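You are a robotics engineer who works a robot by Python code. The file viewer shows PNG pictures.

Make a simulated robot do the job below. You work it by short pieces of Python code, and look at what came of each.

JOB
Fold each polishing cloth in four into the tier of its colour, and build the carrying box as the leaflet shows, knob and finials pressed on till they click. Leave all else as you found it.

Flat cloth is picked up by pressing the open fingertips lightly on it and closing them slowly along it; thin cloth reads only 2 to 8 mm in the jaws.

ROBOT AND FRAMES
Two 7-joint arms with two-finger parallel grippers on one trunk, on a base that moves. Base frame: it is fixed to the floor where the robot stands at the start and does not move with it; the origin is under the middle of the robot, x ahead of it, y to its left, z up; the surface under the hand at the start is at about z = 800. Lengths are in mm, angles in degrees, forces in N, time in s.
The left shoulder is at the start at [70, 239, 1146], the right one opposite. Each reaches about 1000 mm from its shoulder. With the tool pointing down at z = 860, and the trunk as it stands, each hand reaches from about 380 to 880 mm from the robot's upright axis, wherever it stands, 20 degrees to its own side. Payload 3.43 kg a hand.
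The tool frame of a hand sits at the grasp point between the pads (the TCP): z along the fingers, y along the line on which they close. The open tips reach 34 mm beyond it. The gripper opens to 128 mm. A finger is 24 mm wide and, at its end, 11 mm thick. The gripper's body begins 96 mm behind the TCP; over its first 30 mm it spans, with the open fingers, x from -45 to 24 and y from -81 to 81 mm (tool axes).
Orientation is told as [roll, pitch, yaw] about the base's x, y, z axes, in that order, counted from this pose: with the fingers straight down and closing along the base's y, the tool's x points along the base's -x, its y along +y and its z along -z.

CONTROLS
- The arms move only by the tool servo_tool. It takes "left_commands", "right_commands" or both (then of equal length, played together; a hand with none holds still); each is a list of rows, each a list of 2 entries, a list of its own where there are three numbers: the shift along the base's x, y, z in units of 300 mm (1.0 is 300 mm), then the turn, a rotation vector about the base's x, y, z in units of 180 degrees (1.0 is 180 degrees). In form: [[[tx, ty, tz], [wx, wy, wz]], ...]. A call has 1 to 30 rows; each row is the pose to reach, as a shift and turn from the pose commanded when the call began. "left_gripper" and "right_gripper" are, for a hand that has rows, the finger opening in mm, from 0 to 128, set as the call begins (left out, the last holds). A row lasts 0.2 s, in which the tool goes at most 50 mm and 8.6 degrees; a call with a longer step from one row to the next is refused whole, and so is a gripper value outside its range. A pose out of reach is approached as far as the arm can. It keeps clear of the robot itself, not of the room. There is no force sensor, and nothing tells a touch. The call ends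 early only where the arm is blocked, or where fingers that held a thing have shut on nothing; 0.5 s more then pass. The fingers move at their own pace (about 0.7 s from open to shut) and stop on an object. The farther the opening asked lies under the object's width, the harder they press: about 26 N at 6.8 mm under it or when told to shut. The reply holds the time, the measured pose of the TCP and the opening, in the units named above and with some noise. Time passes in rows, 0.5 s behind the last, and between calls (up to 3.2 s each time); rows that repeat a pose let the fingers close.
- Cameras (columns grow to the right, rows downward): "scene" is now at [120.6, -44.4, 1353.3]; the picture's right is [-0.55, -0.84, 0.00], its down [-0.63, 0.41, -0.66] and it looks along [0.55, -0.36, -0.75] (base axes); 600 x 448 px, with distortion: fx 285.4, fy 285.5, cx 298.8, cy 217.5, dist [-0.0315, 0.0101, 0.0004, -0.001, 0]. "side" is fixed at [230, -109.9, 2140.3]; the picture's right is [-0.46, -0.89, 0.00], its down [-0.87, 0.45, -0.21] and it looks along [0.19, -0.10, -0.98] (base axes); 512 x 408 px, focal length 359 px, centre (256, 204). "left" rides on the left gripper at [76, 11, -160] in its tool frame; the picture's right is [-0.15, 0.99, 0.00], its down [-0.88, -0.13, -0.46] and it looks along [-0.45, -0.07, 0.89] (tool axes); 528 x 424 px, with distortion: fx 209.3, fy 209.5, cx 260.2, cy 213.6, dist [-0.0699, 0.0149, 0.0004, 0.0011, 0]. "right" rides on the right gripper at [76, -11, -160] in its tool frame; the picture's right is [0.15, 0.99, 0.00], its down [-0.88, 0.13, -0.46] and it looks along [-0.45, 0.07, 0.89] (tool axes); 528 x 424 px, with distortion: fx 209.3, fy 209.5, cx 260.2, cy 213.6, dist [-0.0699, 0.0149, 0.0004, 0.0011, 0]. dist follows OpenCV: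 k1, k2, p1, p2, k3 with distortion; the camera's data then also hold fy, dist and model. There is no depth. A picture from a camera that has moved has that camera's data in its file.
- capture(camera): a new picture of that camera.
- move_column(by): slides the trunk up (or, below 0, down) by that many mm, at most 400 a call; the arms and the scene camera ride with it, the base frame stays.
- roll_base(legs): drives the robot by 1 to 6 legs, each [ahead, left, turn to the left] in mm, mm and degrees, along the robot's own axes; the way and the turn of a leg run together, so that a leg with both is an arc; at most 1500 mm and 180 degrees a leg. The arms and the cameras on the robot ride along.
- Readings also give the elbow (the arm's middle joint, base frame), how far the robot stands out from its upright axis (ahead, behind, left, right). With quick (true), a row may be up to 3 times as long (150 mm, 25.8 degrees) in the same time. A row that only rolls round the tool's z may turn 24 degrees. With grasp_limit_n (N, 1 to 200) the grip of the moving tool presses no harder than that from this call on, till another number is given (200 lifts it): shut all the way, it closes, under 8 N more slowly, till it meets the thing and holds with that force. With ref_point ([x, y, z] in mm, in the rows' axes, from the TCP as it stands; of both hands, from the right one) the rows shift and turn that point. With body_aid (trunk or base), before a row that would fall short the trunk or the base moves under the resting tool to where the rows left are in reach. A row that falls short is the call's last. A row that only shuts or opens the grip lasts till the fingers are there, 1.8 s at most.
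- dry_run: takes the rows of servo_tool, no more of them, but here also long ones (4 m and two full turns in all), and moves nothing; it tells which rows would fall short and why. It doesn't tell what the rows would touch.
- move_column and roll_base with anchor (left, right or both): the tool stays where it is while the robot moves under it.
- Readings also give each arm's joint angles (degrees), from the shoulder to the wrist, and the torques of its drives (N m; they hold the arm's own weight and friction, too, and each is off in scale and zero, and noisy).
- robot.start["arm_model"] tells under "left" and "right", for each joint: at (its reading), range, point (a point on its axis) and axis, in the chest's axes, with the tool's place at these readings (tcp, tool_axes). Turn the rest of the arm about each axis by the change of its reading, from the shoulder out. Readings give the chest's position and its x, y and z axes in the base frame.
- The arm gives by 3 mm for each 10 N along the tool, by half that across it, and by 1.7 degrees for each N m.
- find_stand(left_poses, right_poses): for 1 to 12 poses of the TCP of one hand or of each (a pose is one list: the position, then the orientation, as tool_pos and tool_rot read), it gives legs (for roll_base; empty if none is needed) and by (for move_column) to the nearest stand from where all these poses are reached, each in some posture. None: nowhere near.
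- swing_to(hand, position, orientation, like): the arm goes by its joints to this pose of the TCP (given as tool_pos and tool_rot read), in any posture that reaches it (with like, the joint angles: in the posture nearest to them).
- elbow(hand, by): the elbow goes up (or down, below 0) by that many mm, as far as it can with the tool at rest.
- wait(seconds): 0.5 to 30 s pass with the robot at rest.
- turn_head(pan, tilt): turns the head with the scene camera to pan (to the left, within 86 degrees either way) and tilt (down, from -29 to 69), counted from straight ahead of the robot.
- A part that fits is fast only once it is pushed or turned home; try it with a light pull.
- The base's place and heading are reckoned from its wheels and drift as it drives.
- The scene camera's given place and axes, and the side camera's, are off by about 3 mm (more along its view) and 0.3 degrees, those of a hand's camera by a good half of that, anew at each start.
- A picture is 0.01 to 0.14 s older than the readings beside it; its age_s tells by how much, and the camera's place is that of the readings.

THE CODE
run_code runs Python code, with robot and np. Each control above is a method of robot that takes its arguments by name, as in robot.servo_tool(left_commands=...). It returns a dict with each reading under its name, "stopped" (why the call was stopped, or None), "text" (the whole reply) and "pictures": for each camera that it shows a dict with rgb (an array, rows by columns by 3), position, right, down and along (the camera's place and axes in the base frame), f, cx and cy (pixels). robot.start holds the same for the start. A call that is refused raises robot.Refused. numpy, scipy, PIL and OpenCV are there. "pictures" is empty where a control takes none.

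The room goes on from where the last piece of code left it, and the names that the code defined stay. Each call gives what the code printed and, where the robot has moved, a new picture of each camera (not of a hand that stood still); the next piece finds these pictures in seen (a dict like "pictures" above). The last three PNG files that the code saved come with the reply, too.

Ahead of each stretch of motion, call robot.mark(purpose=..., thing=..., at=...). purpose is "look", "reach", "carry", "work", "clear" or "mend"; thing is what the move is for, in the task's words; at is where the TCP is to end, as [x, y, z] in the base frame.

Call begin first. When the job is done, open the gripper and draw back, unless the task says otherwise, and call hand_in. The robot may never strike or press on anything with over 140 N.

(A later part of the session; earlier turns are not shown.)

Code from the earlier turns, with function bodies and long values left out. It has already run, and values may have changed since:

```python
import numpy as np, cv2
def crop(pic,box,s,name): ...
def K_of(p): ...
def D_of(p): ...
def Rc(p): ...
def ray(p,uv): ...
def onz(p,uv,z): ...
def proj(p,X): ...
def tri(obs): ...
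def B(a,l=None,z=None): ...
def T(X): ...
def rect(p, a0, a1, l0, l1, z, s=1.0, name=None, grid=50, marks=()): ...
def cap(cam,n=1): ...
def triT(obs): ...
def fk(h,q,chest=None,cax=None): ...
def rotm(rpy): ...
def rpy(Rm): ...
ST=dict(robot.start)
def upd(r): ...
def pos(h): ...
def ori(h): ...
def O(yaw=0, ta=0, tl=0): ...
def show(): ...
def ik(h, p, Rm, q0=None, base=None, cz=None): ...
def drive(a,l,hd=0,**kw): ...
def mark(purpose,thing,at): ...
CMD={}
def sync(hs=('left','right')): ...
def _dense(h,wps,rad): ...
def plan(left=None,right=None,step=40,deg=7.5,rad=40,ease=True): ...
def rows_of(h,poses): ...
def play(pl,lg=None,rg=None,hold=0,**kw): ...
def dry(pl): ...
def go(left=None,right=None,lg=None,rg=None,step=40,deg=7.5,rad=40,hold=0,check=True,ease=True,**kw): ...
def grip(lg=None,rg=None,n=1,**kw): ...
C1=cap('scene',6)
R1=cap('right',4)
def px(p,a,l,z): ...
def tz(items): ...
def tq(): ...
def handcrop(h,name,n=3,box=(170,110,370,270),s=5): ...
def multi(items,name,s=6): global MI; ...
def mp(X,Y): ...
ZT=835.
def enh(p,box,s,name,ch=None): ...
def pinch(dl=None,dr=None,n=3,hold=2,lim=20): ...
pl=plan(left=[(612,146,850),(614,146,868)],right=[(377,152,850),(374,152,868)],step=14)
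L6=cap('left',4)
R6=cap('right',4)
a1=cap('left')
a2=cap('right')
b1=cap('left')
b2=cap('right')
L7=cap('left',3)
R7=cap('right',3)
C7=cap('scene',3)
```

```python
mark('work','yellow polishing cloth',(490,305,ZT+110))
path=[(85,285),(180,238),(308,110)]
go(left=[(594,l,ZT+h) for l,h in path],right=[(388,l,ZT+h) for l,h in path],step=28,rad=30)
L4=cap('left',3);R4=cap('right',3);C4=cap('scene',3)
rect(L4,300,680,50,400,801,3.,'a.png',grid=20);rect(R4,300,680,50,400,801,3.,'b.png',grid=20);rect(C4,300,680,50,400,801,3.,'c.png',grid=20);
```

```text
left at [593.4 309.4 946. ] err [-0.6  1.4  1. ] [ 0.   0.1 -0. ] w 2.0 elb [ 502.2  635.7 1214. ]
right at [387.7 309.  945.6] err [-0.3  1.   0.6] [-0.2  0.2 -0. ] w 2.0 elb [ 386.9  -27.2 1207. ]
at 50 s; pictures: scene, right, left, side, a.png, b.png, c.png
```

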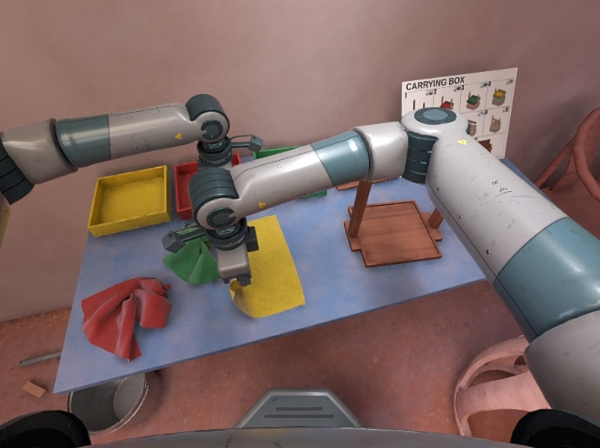

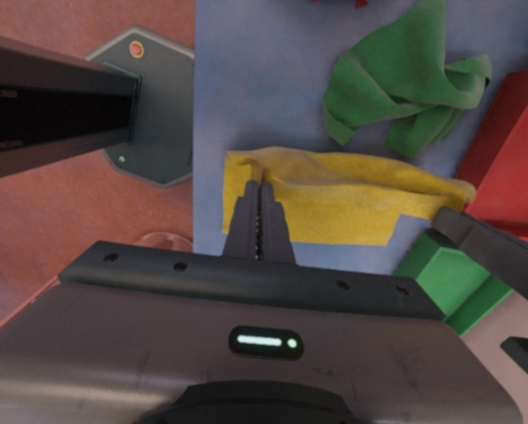

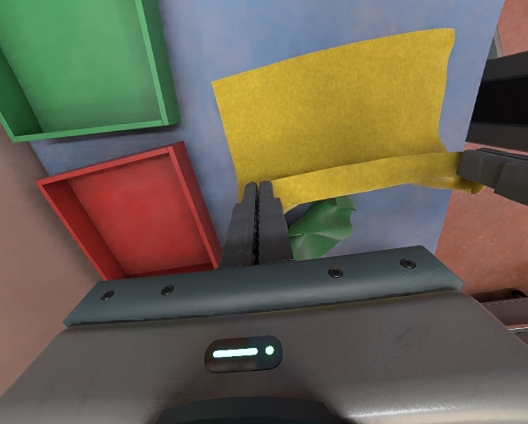

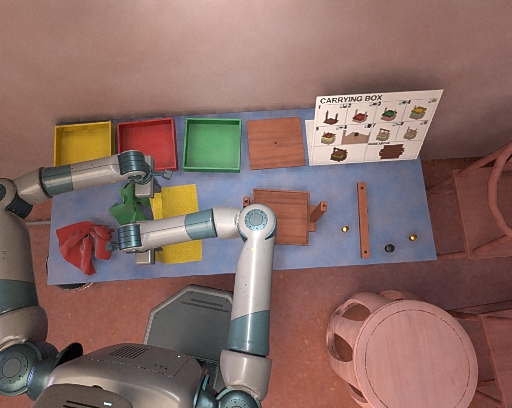

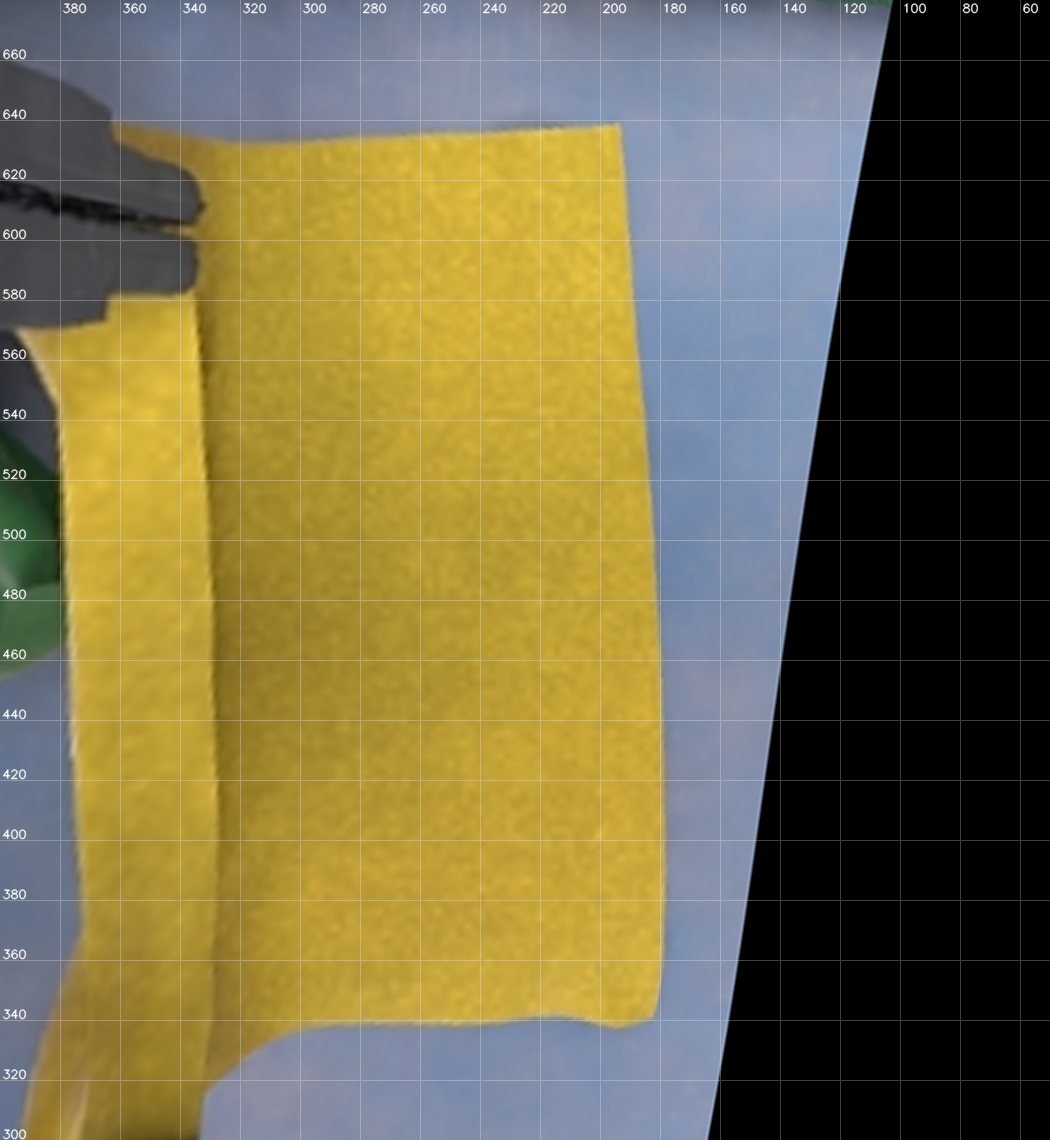

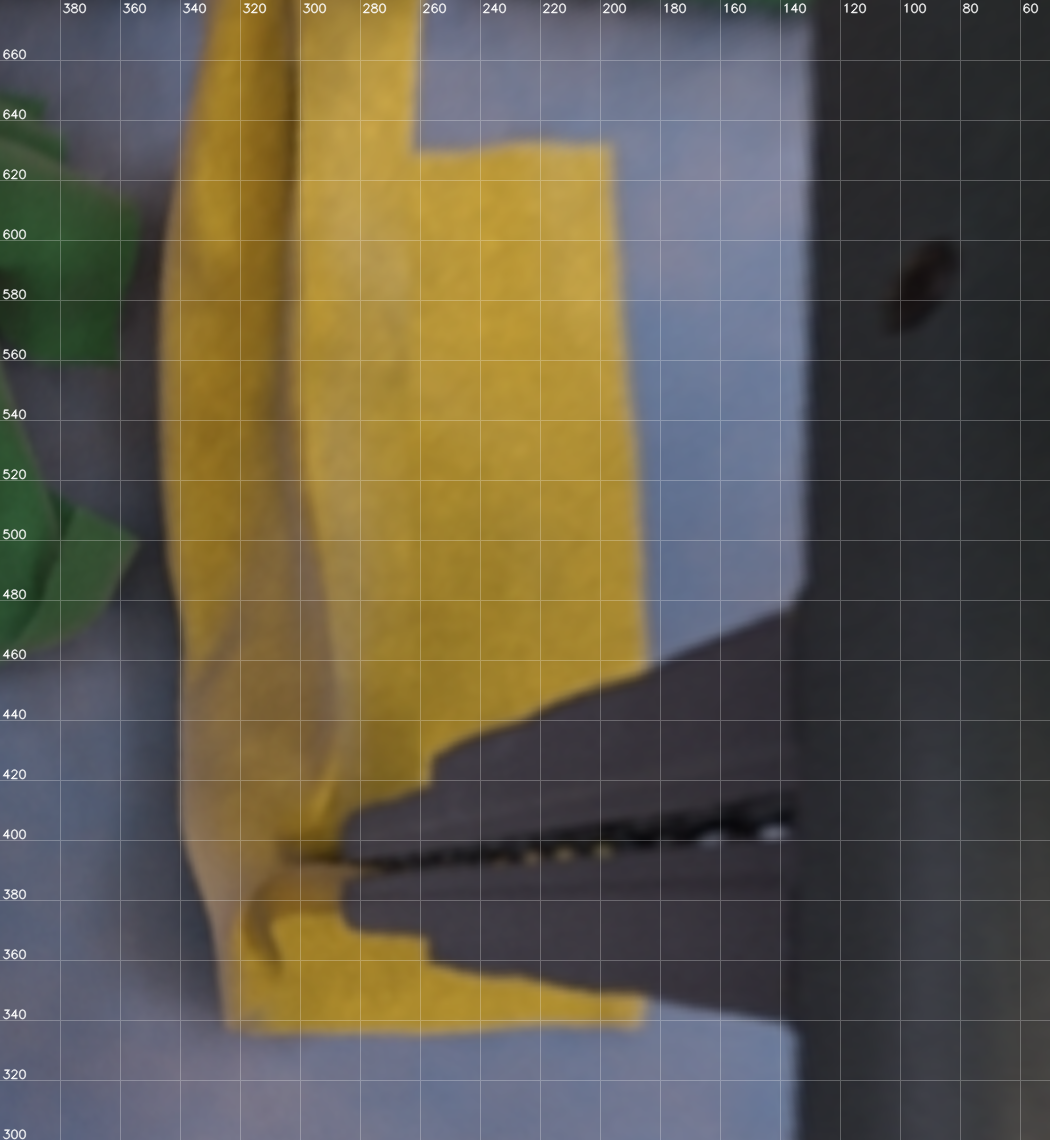

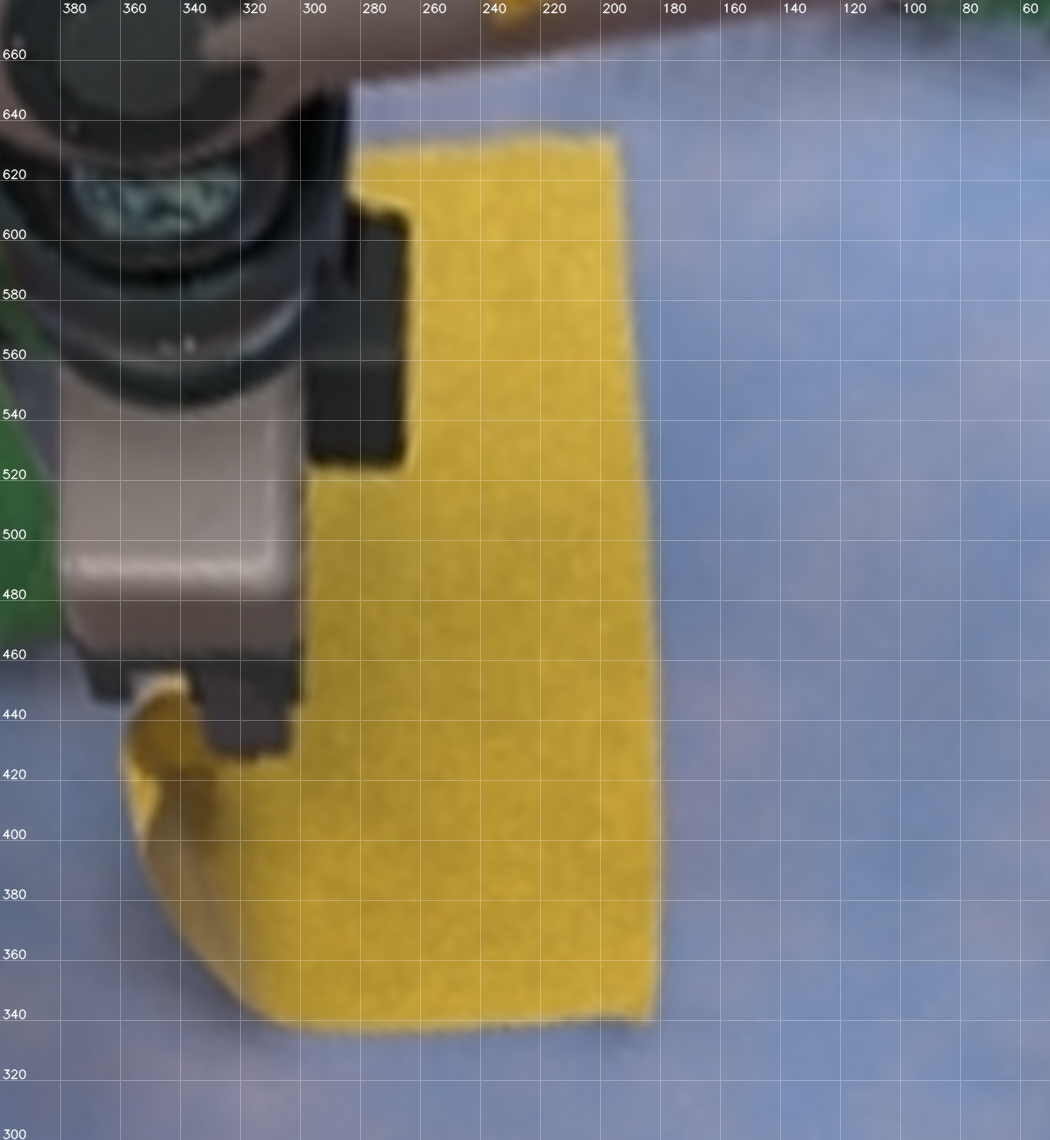

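```python
multi([(C7,(280,170,350,300)),(R7,(215,110,285,200)),(L7,(230,130,420,220))],'a.png',4)
L4=cap('left',8);C4=cap('scene',8);S4=cap('side',8)
enh(L4,(200,15,470,200),5,'b.png');enh(C4,(225,200,320,330),8,'c.png')
```

```text
at 50 s; pictures: a.png, b.png, c.png
```

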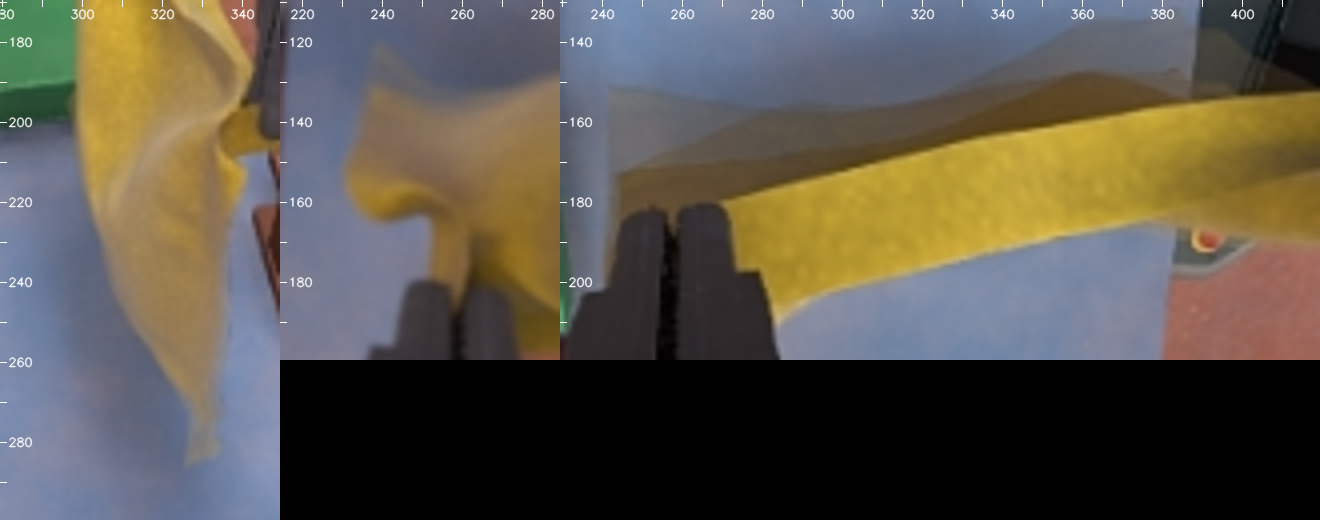

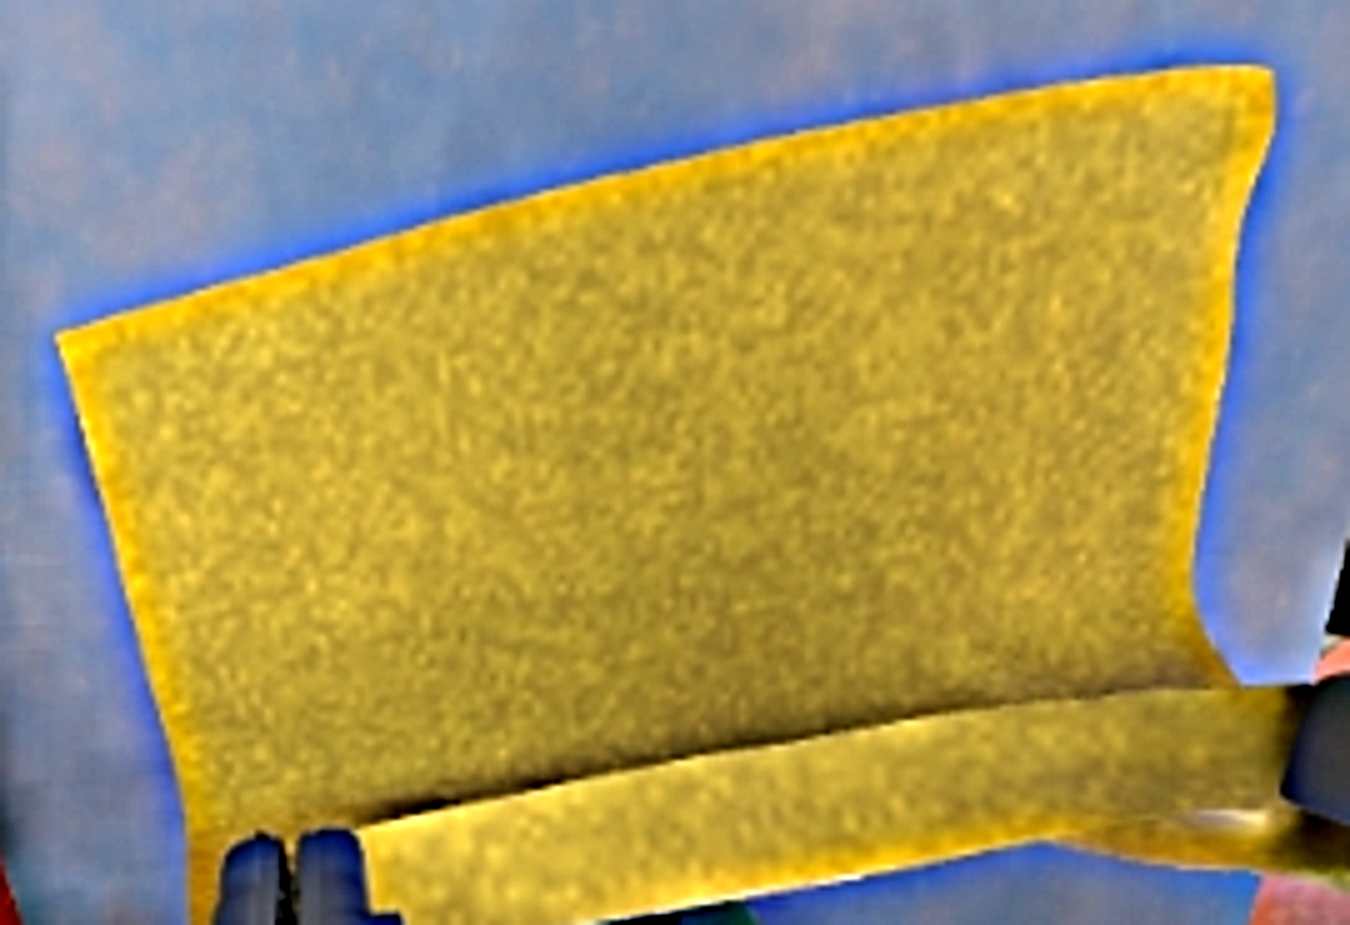

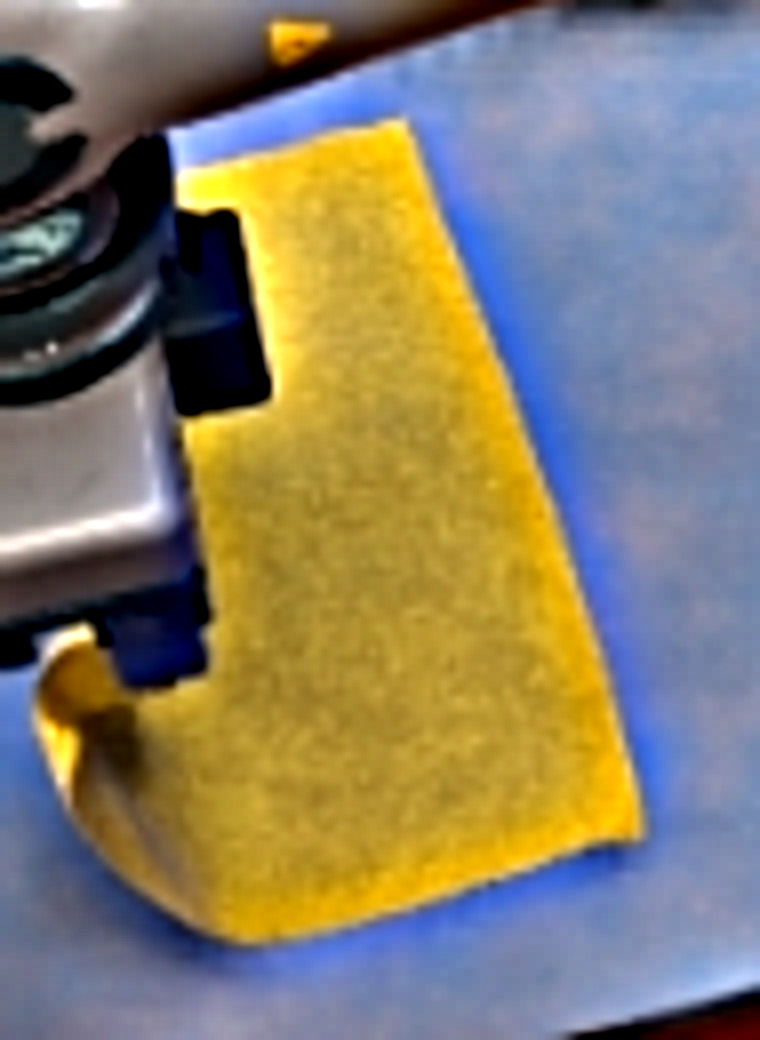

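```python
mark('work','yellow polishing cloth',(490,190,ZT+5))
go(left=[(592,270,ZT+95),(591,220,ZT+45),(590,198,ZT+6)],right=[(386,262,ZT+95),(385,210,ZT+45),(384,186,ZT+6)],step=25,rad=40)
L5=cap('left',3);R5=cap('right',3)
rect(L5,320,680,120,380,803,3.5,'a.png',grid=20);rect(R5,320,680,120,380,803,3.5,'b.png',grid=20);crop(L5,(200,120,528,280),4,'c.png')
```

```text
left at [588.8 199.1 841.7] err [-1.2  1.1  0.7] [0.1 0.1 0. ] w 2.0 elb [ 504.7  521.  1151. ]
right at [383.1 186.7 842.1] err [-0.9  0.7  1.1] [-0.2  0.2 -0. ] w 2.0 elb [ 334.5 -138.8 1153. ]
at 52 s; pictures: scene, right, left, side, a.png, b.png, c.png
```

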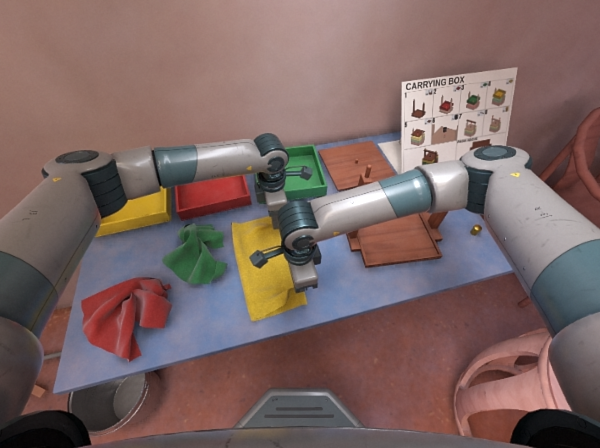

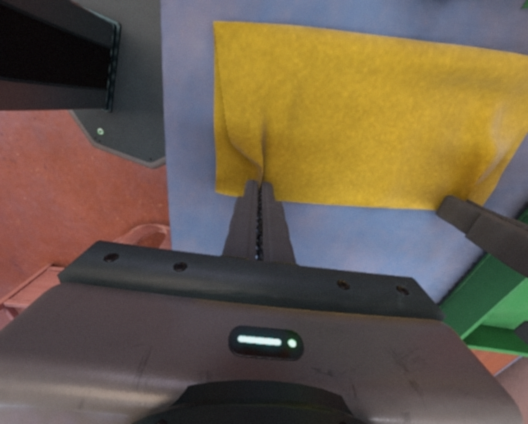

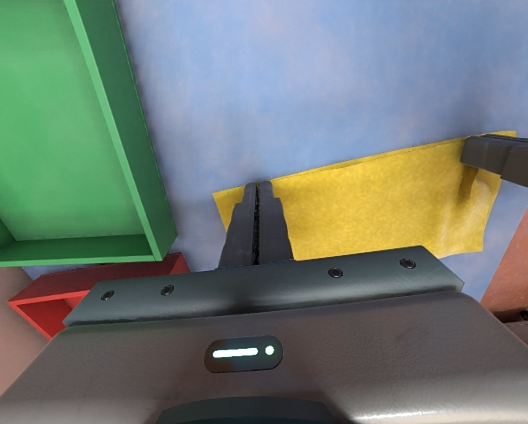

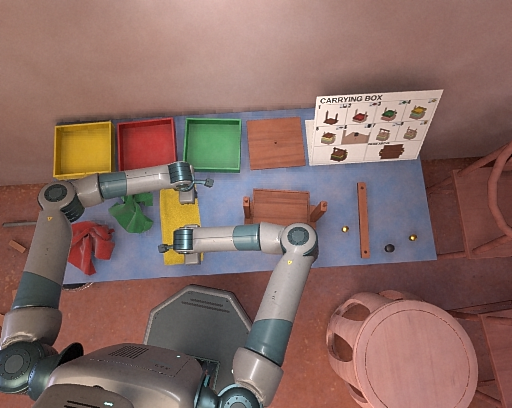

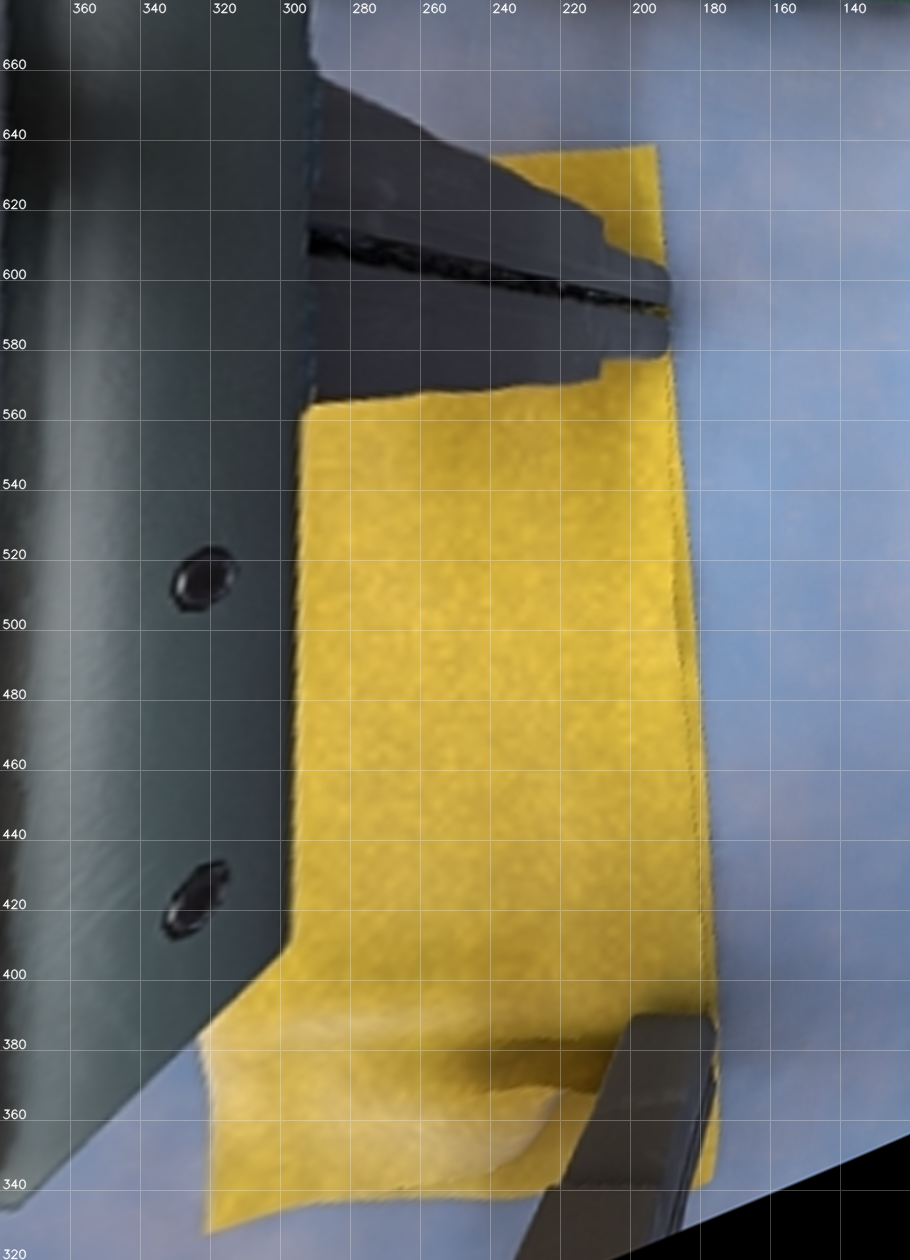

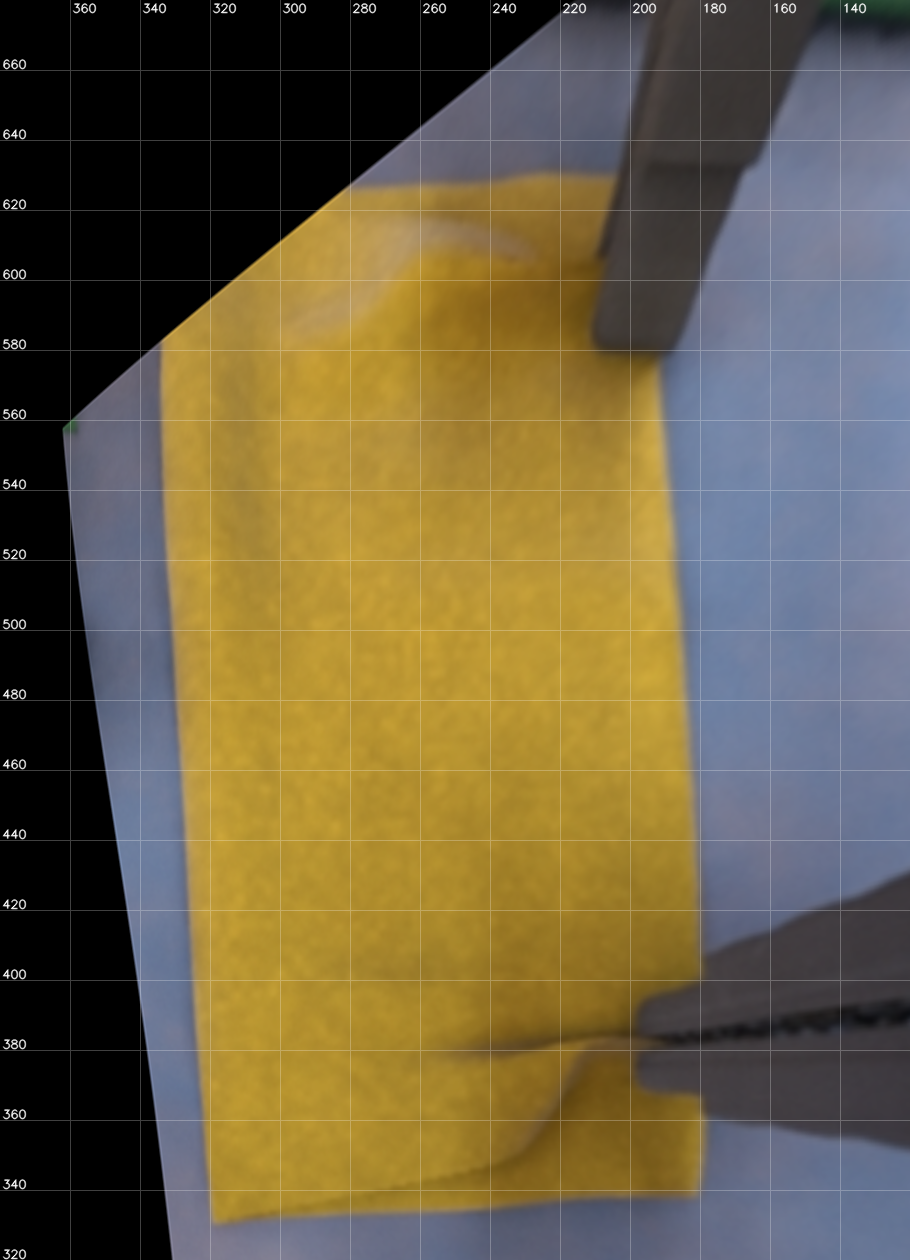

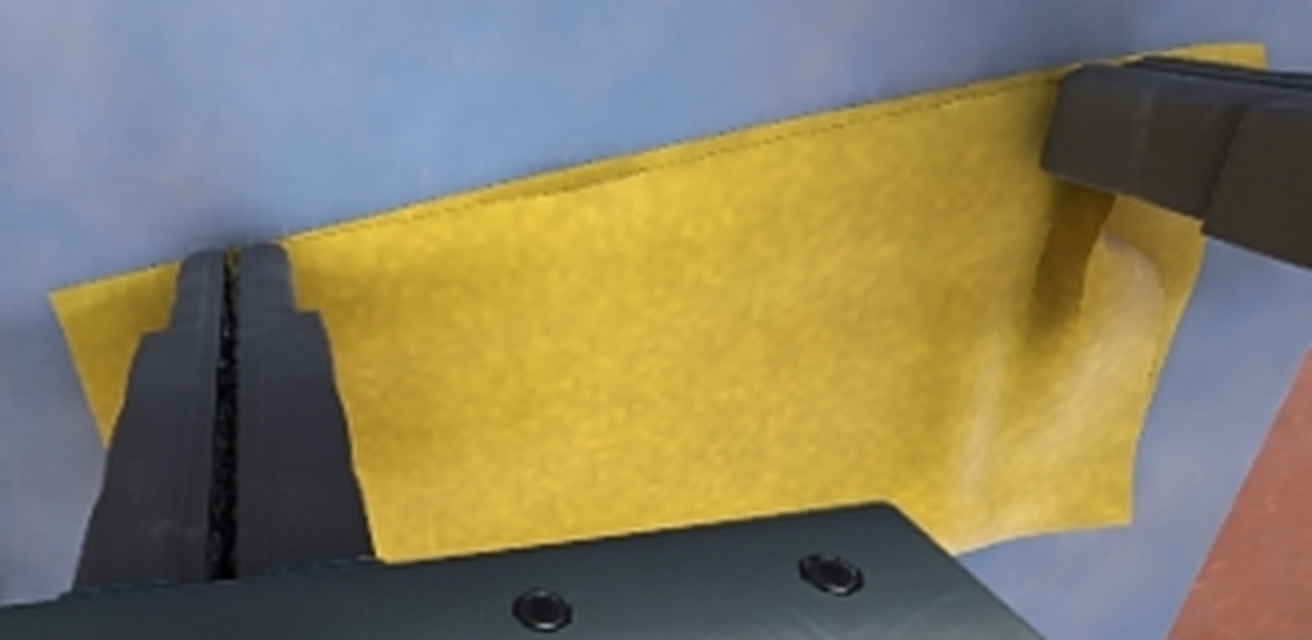

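```python
mark('clear','yellow polishing cloth',(490,190,ZT+50))
pl=plan(left=[(590,198,ZT+55)],right=[(384,186,ZT+55)],step=20)
pl={h:[CMD[h]]*2+v for h,v in pl.items()}
play(pl,lg=90,rg=90)
L5=cap('left',3);R5=cap('right',3)
rect(L5,320,680,120,380,803,3.5,'a.png',grid=20);rect(R5,320,680,120,380,803,3.5,'b.png',grid=20);
```

```text
left at [588.5 198.9 890.8] err [-1.5  0.9  0.8] [ 0.   0.2 -0.1] w 90.2 elb [ 511.7  527.3 1176. ]
right at [383.6 187.4 890.8] err [-0.4  1.4  0.8] [-0.2  0.3 -0. ] w 89.5 elb [ 341.5 -142.3 1181. ]
at 54 s; pictures: scene, right, left, side, a.png, b.png
```

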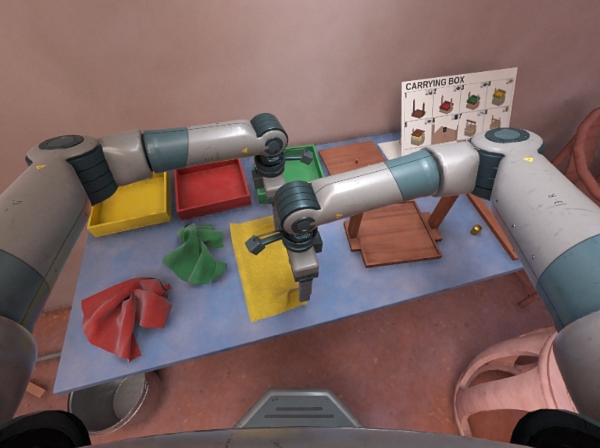

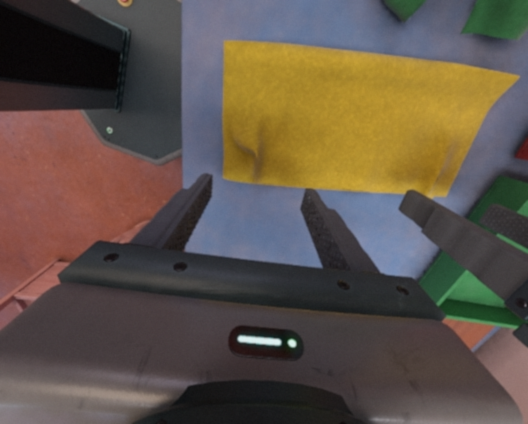

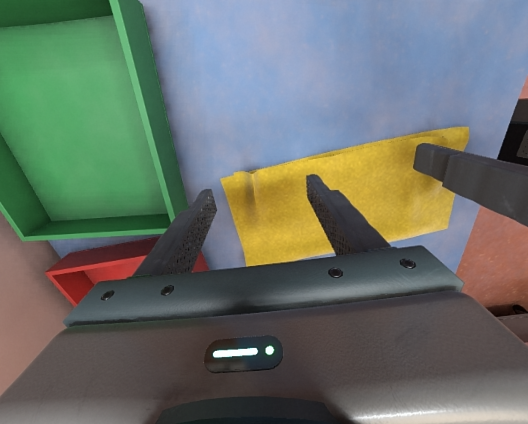

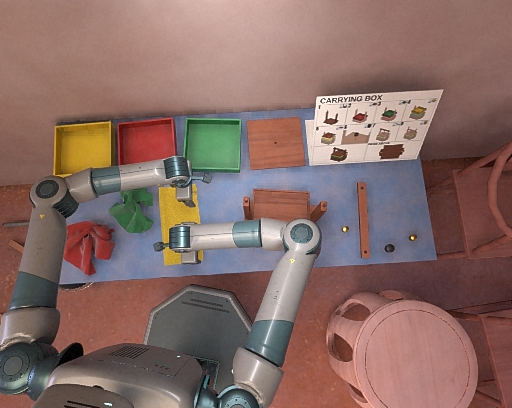

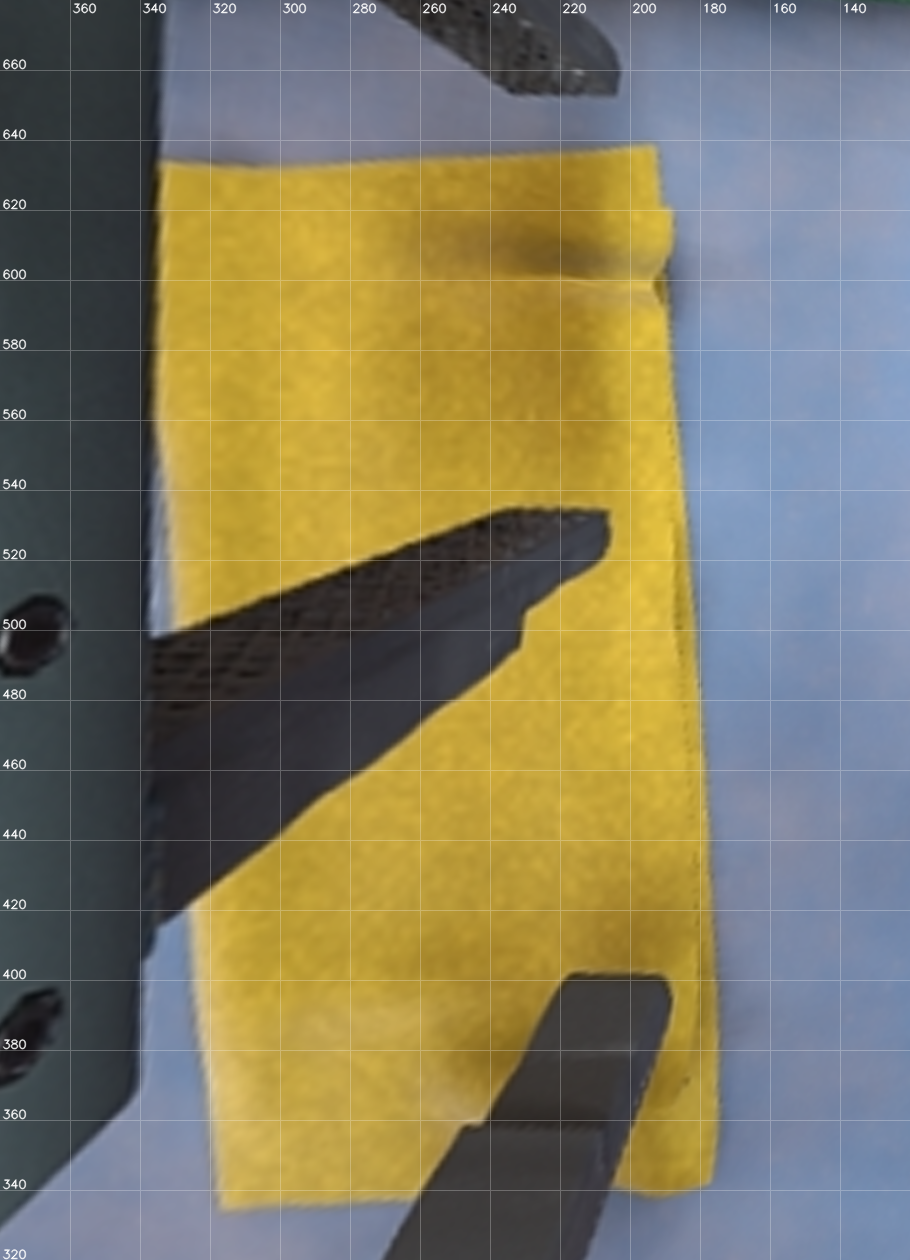

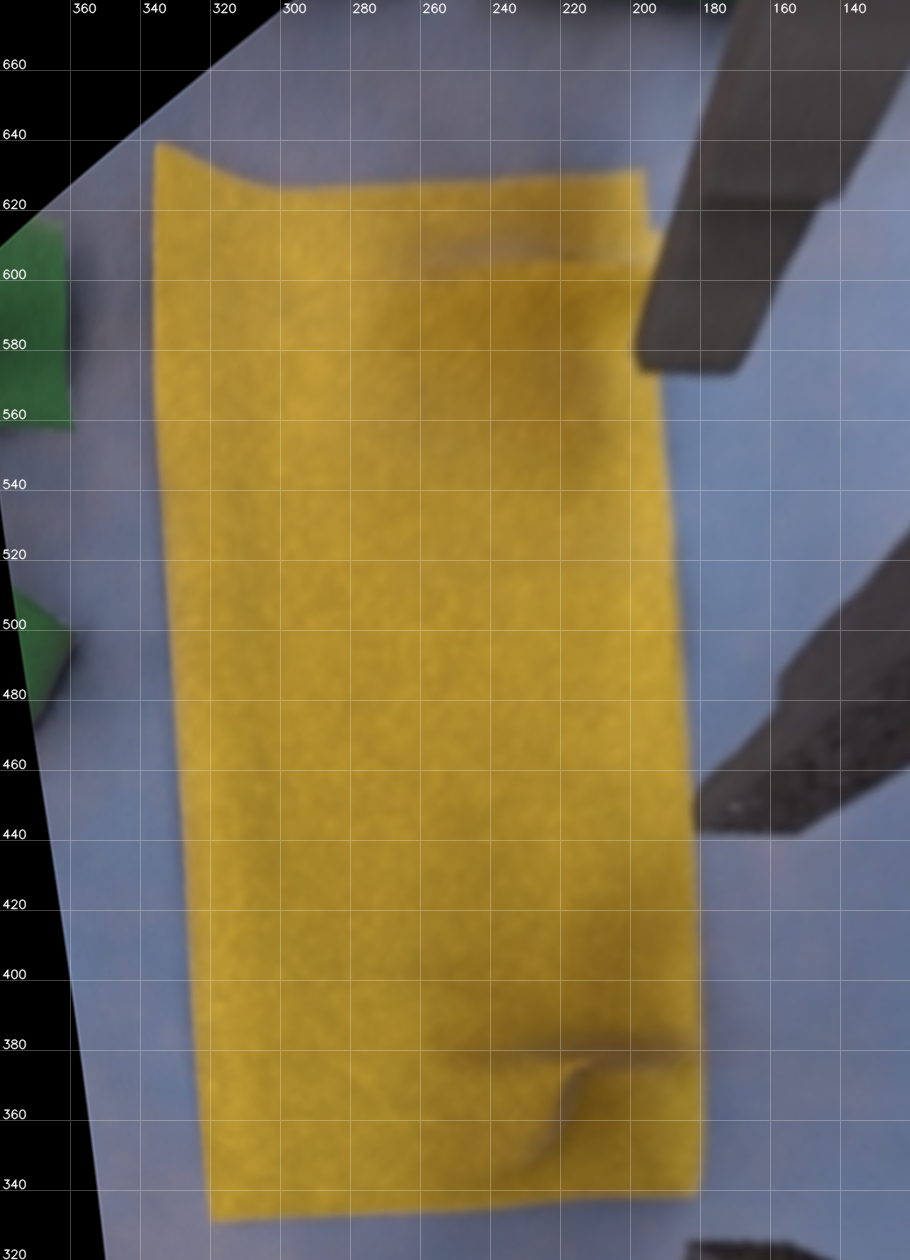

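```python
mark('reach','yellow polishing cloth',(486,252,ZT))
go(left=[((510,240,880),O(92.5)),((487,251,858),O(92.5)),((487,251,833.3),O(92.5))],right=[(350,130,930),(335,95,955),(330,85,965)],lg=46,step=28,rad=15)
tq()
a1=cap('left',2)
pl={'left':[CMD['left']]*4};play(pl,lg=0,grasp_limit_n=20)
b1=cap('left',2)
multi([(a1,(110,60,420,270)),(b1,(110,60,420,270))],'a.png',2)
rect(cap('scene',3),320,680,120,380,803,3.,'b.png',grid=20);
```

```text
left at [485.9 251.7 835.4] err [-1.1  0.7  2.1] [-0.1  0.2  0.1] w 45.5 elb [ 492.6  585.6 1137. ]
right at [329.2  85.8 966.2] err [-0.8  0.8  1.2] [ 0.   0.2 -0. ] w 89.5 elb [ 279.1 -246.3 1240. ]
tq L [25.09, 0.99, 8.46, 3.17, -0.09, -0.18, -0.18] R [18.02, 0.17, 8.69, 1.46, 0.03, 0.1, -0.06]
left at [486.  251.8 835.4] err [-1.   0.8  2.1] [-0.   0.2  0.1] w 2.0 elb [ 492.6  585.6 1137. ]
at 59 s; pictures: scene, right, left, side, a.png, b.png
```

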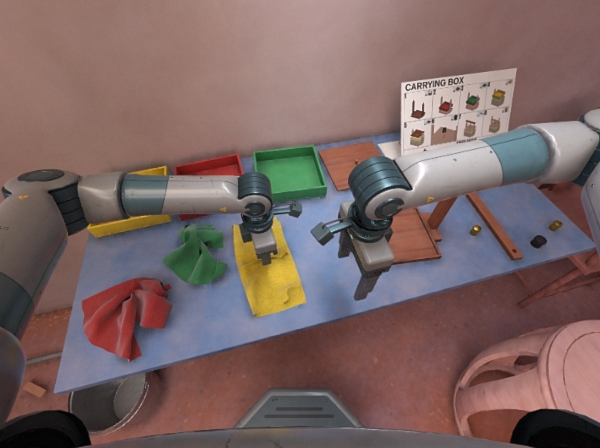

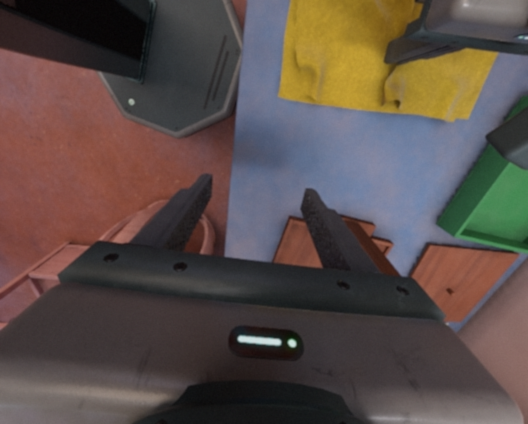

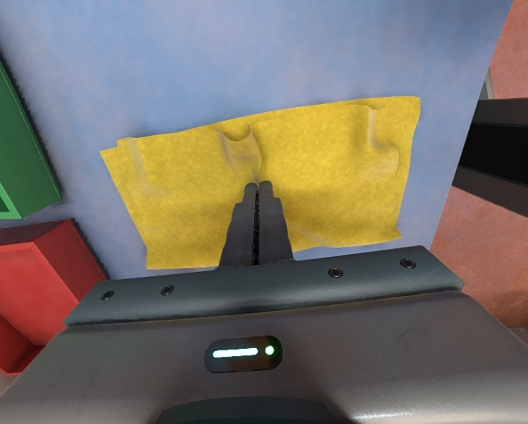

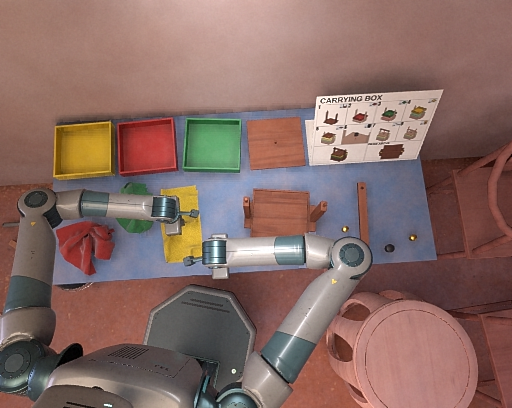

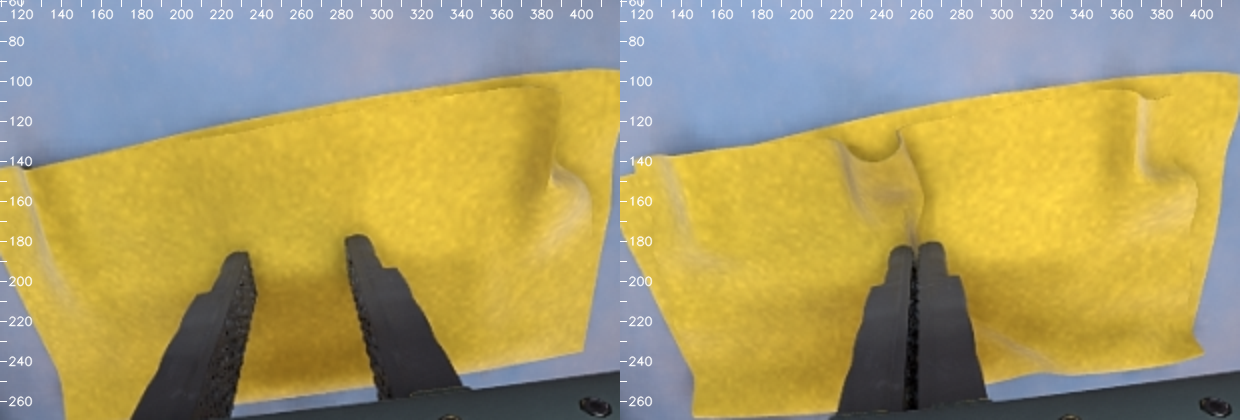

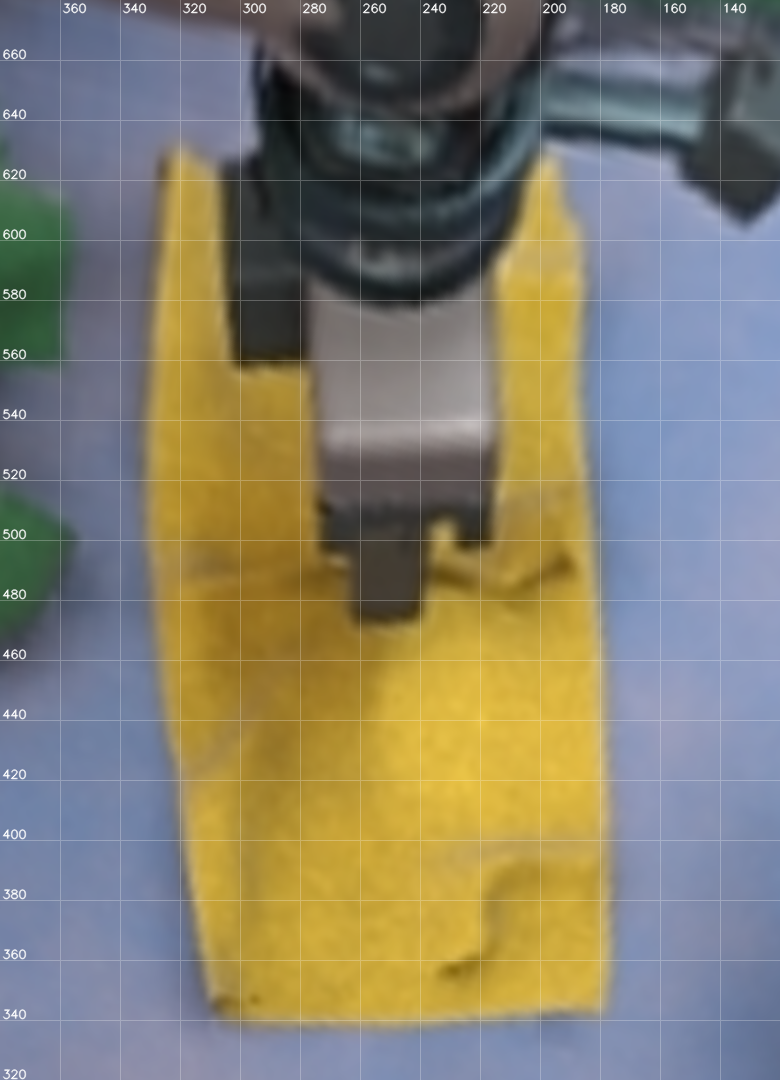

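```python
mark('mend','yellow polishing cloth',(486,252,ZT))
grip(lg=48,n=3)
a0=cap('left',2)
go(left=[((487,251,826.5),O(92.5))],step=10,ease=False);tq()
play({'left':[CMD['left']]*7},lg=0,grasp_limit_n=30)
b1=cap('left',2)
multi([(a0,(110,60,420,270)),(b1,(110,60,420,270))],'a.png',2)
```

```text
left at [485.6 251.7 835.4] err [-1.4  0.7  2.1] [-0.   0.2  0.1] w 47.5 elb [ 493.   584.7 1137. ]
left at [485.6 251.5 835.1] err [-1.4  0.5  8.6] [-0.   0.1  0.1] w 47.5 elb [ 492.1  584.3 1137. ]
tq L [17.99, -0.04, 4.16, 0.57, -0.28, -0.73, -0.21] R [17.67, 0.11, 7.64, 0.7, -0.24, -0.08, -0.06]
left at [487.2 250.7 835.1] err [ 0.2 -0.3  8.6] [-0.2 -0.2  0. ] w 2.0 elb [ 493.   584.7 1137. ]
at 64 s; pictures: scene, side, a.png
```

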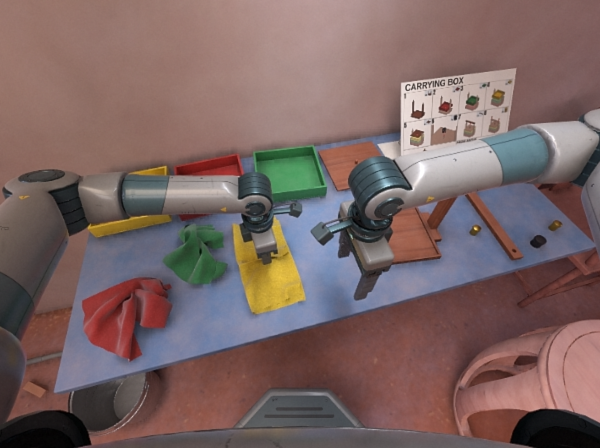

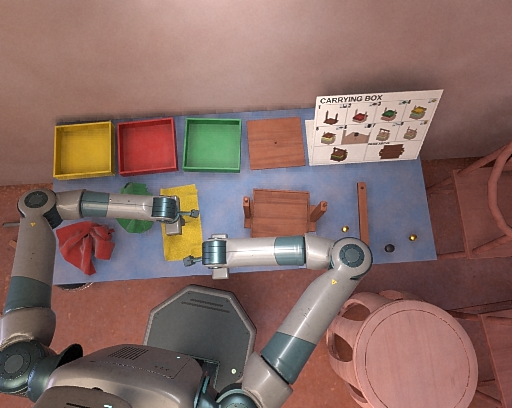

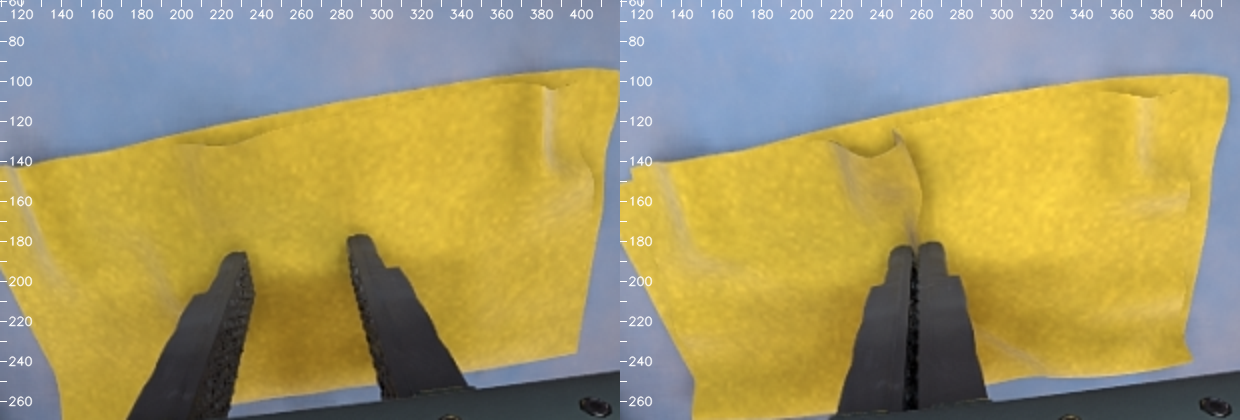

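```python
def iko(h,p,o,base,cz=1285,q7=150):
    q0=np.array(ST[h+'_joint angles']);q0[6]=q7
    return ik(h,np.array(p,float),o,q0=q0,base=base,cz=cz)
for base in[(-80,300,0),(-80,330,5)]:
  for h,p,o in[('left',(486,315,835),O(-87.5,0,-4)),('right',(486,190,835),O(92.5,0,4)),('left',(500,315,1000),O(-87.5,0,-4)),('right',(500,190,1000),O(92.5,0,4))]:
    q,e,pts=iko(h,p,o,base);print(base,h,p,q,round(e,1),pts[3])
for base in[(40,560,0),(60,540,5)]:
  for h,p,o in[('left',(660,688,960),O(-90,15,-4)),('right',(660,563,960),O(90,15,4)),('left',(835,688,845),O(-90,25,-4)),('right',(835,563,845),O(90,25,4))]:
    q,e,pts=iko(h,p,o,base);print(base,h,p,q,round(e,1),pts[3])
C6=cap('scene',4)
multi([(C1,(110,300,220,390)),(C6,(55,350,175,448))],'a.png',6)
crop(R1,(0,0,528,200),2.5,'b.png')
```

```text
(-80, 300, 0) left (486, 315, 835) [  66.1   18.6  -89.7   92.7 -111.8   80.2  167.6] 0.0 [ 372.1  646.3 1118. ]
(-80, 300, 0) right (486, 190, 835) [  71.7   30.2  -97.8   98.9 -107.3   72.3  159.2] 0.0 [ 356.8 -125.4 1161.6]
(-80, 300, 0) left (500, 315, 1000) [  76.2   19.1  -79.    98.6 -101.    94.4  170. ] 0.0 [ 395.9  650.5 1193.8]
(-80, 300, 0) right (500, 190, 1000) [ 85.5  32.1 -91.9 104.8 -93.4  83.  160.3] 0.0 [ 369.9 -137.9 1256.6]
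(-80, 330, 5) left (486, 315, 835) [  66.3    8.6  -90.2   85.2 -111.7   80.8  165.1] 0.0 [ 358.3  641.4 1114.7]
(-80, 330, 5) right (486, 190, 835) [  71.4   40.2  -98.4  104.1 -107.9   70.4  159.8] 0.0 [ 360.8 -123.7 1172.1]
(-80, 330, 5) left (500, 315, 1000) [ 79.8   9.3 -84.   91.1 -98.9  90.7 168.4] 0.0 [ 386.7  649.4 1214.1]
(-80, 330, 5) right (500, 190, 1000) [ 85.8  42.6 -92.5 110.2 -93.4  82.2 160.1] 0.0 [ 369.4 -137.3 1261.3]
(40, 560, 0) left (660, 688, 960) [  75.6   34.6  -86.1  108.1 -115.7   81.6  164.2] 0.0 [ 471.  1017.2 1196.1]
(40, 560, 0) right (660, 563, 960) [  72.9   18.   -82.6  100.  -119.5   88.1  170. ] 0.0 [ 511.5  220.6 1169. ]
(40, 560, 0) left (835, 688, 845) [  69.8   21.5  -90.    68.3 -123.7   57.9  146. ] 0.0 [ 496.6  927.2 1144.9]
(40, 560, 0) right (835, 563, 845) [  73.7    6.4  -98.6   58.1 -119.9   56.3  153.5] 0.0 [ 521.8  306.1 1162. ]
(60, 540, 5) left (660, 688, 960) [  75.7   31.5  -86.5  108.4 -115.7   81.7  162.5] 0.0 [ 462.1 1013.4 1193.8]
(60, 540, 5) right (660, 563, 960) [  62.1   19.7  -69.2  106.2 -127.5  100.3  170. ] 0.0 [ 531.7  225.9 1104.2]
(60, 540, 5) left (835, 688, 845) [  69.8   18.2  -90.5   68.6 -123.7   58.   144.4] 0.0 [ 491.   922.1 1142.4]
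(60, 540, 5) right (835, 563, 845) [  73.2   13.4  -97.8   68.6 -124.7   60.   162.4] 0.0 [ 560.9  276.  1160.5]
at 64 s; pictures: a.png, b.png
```

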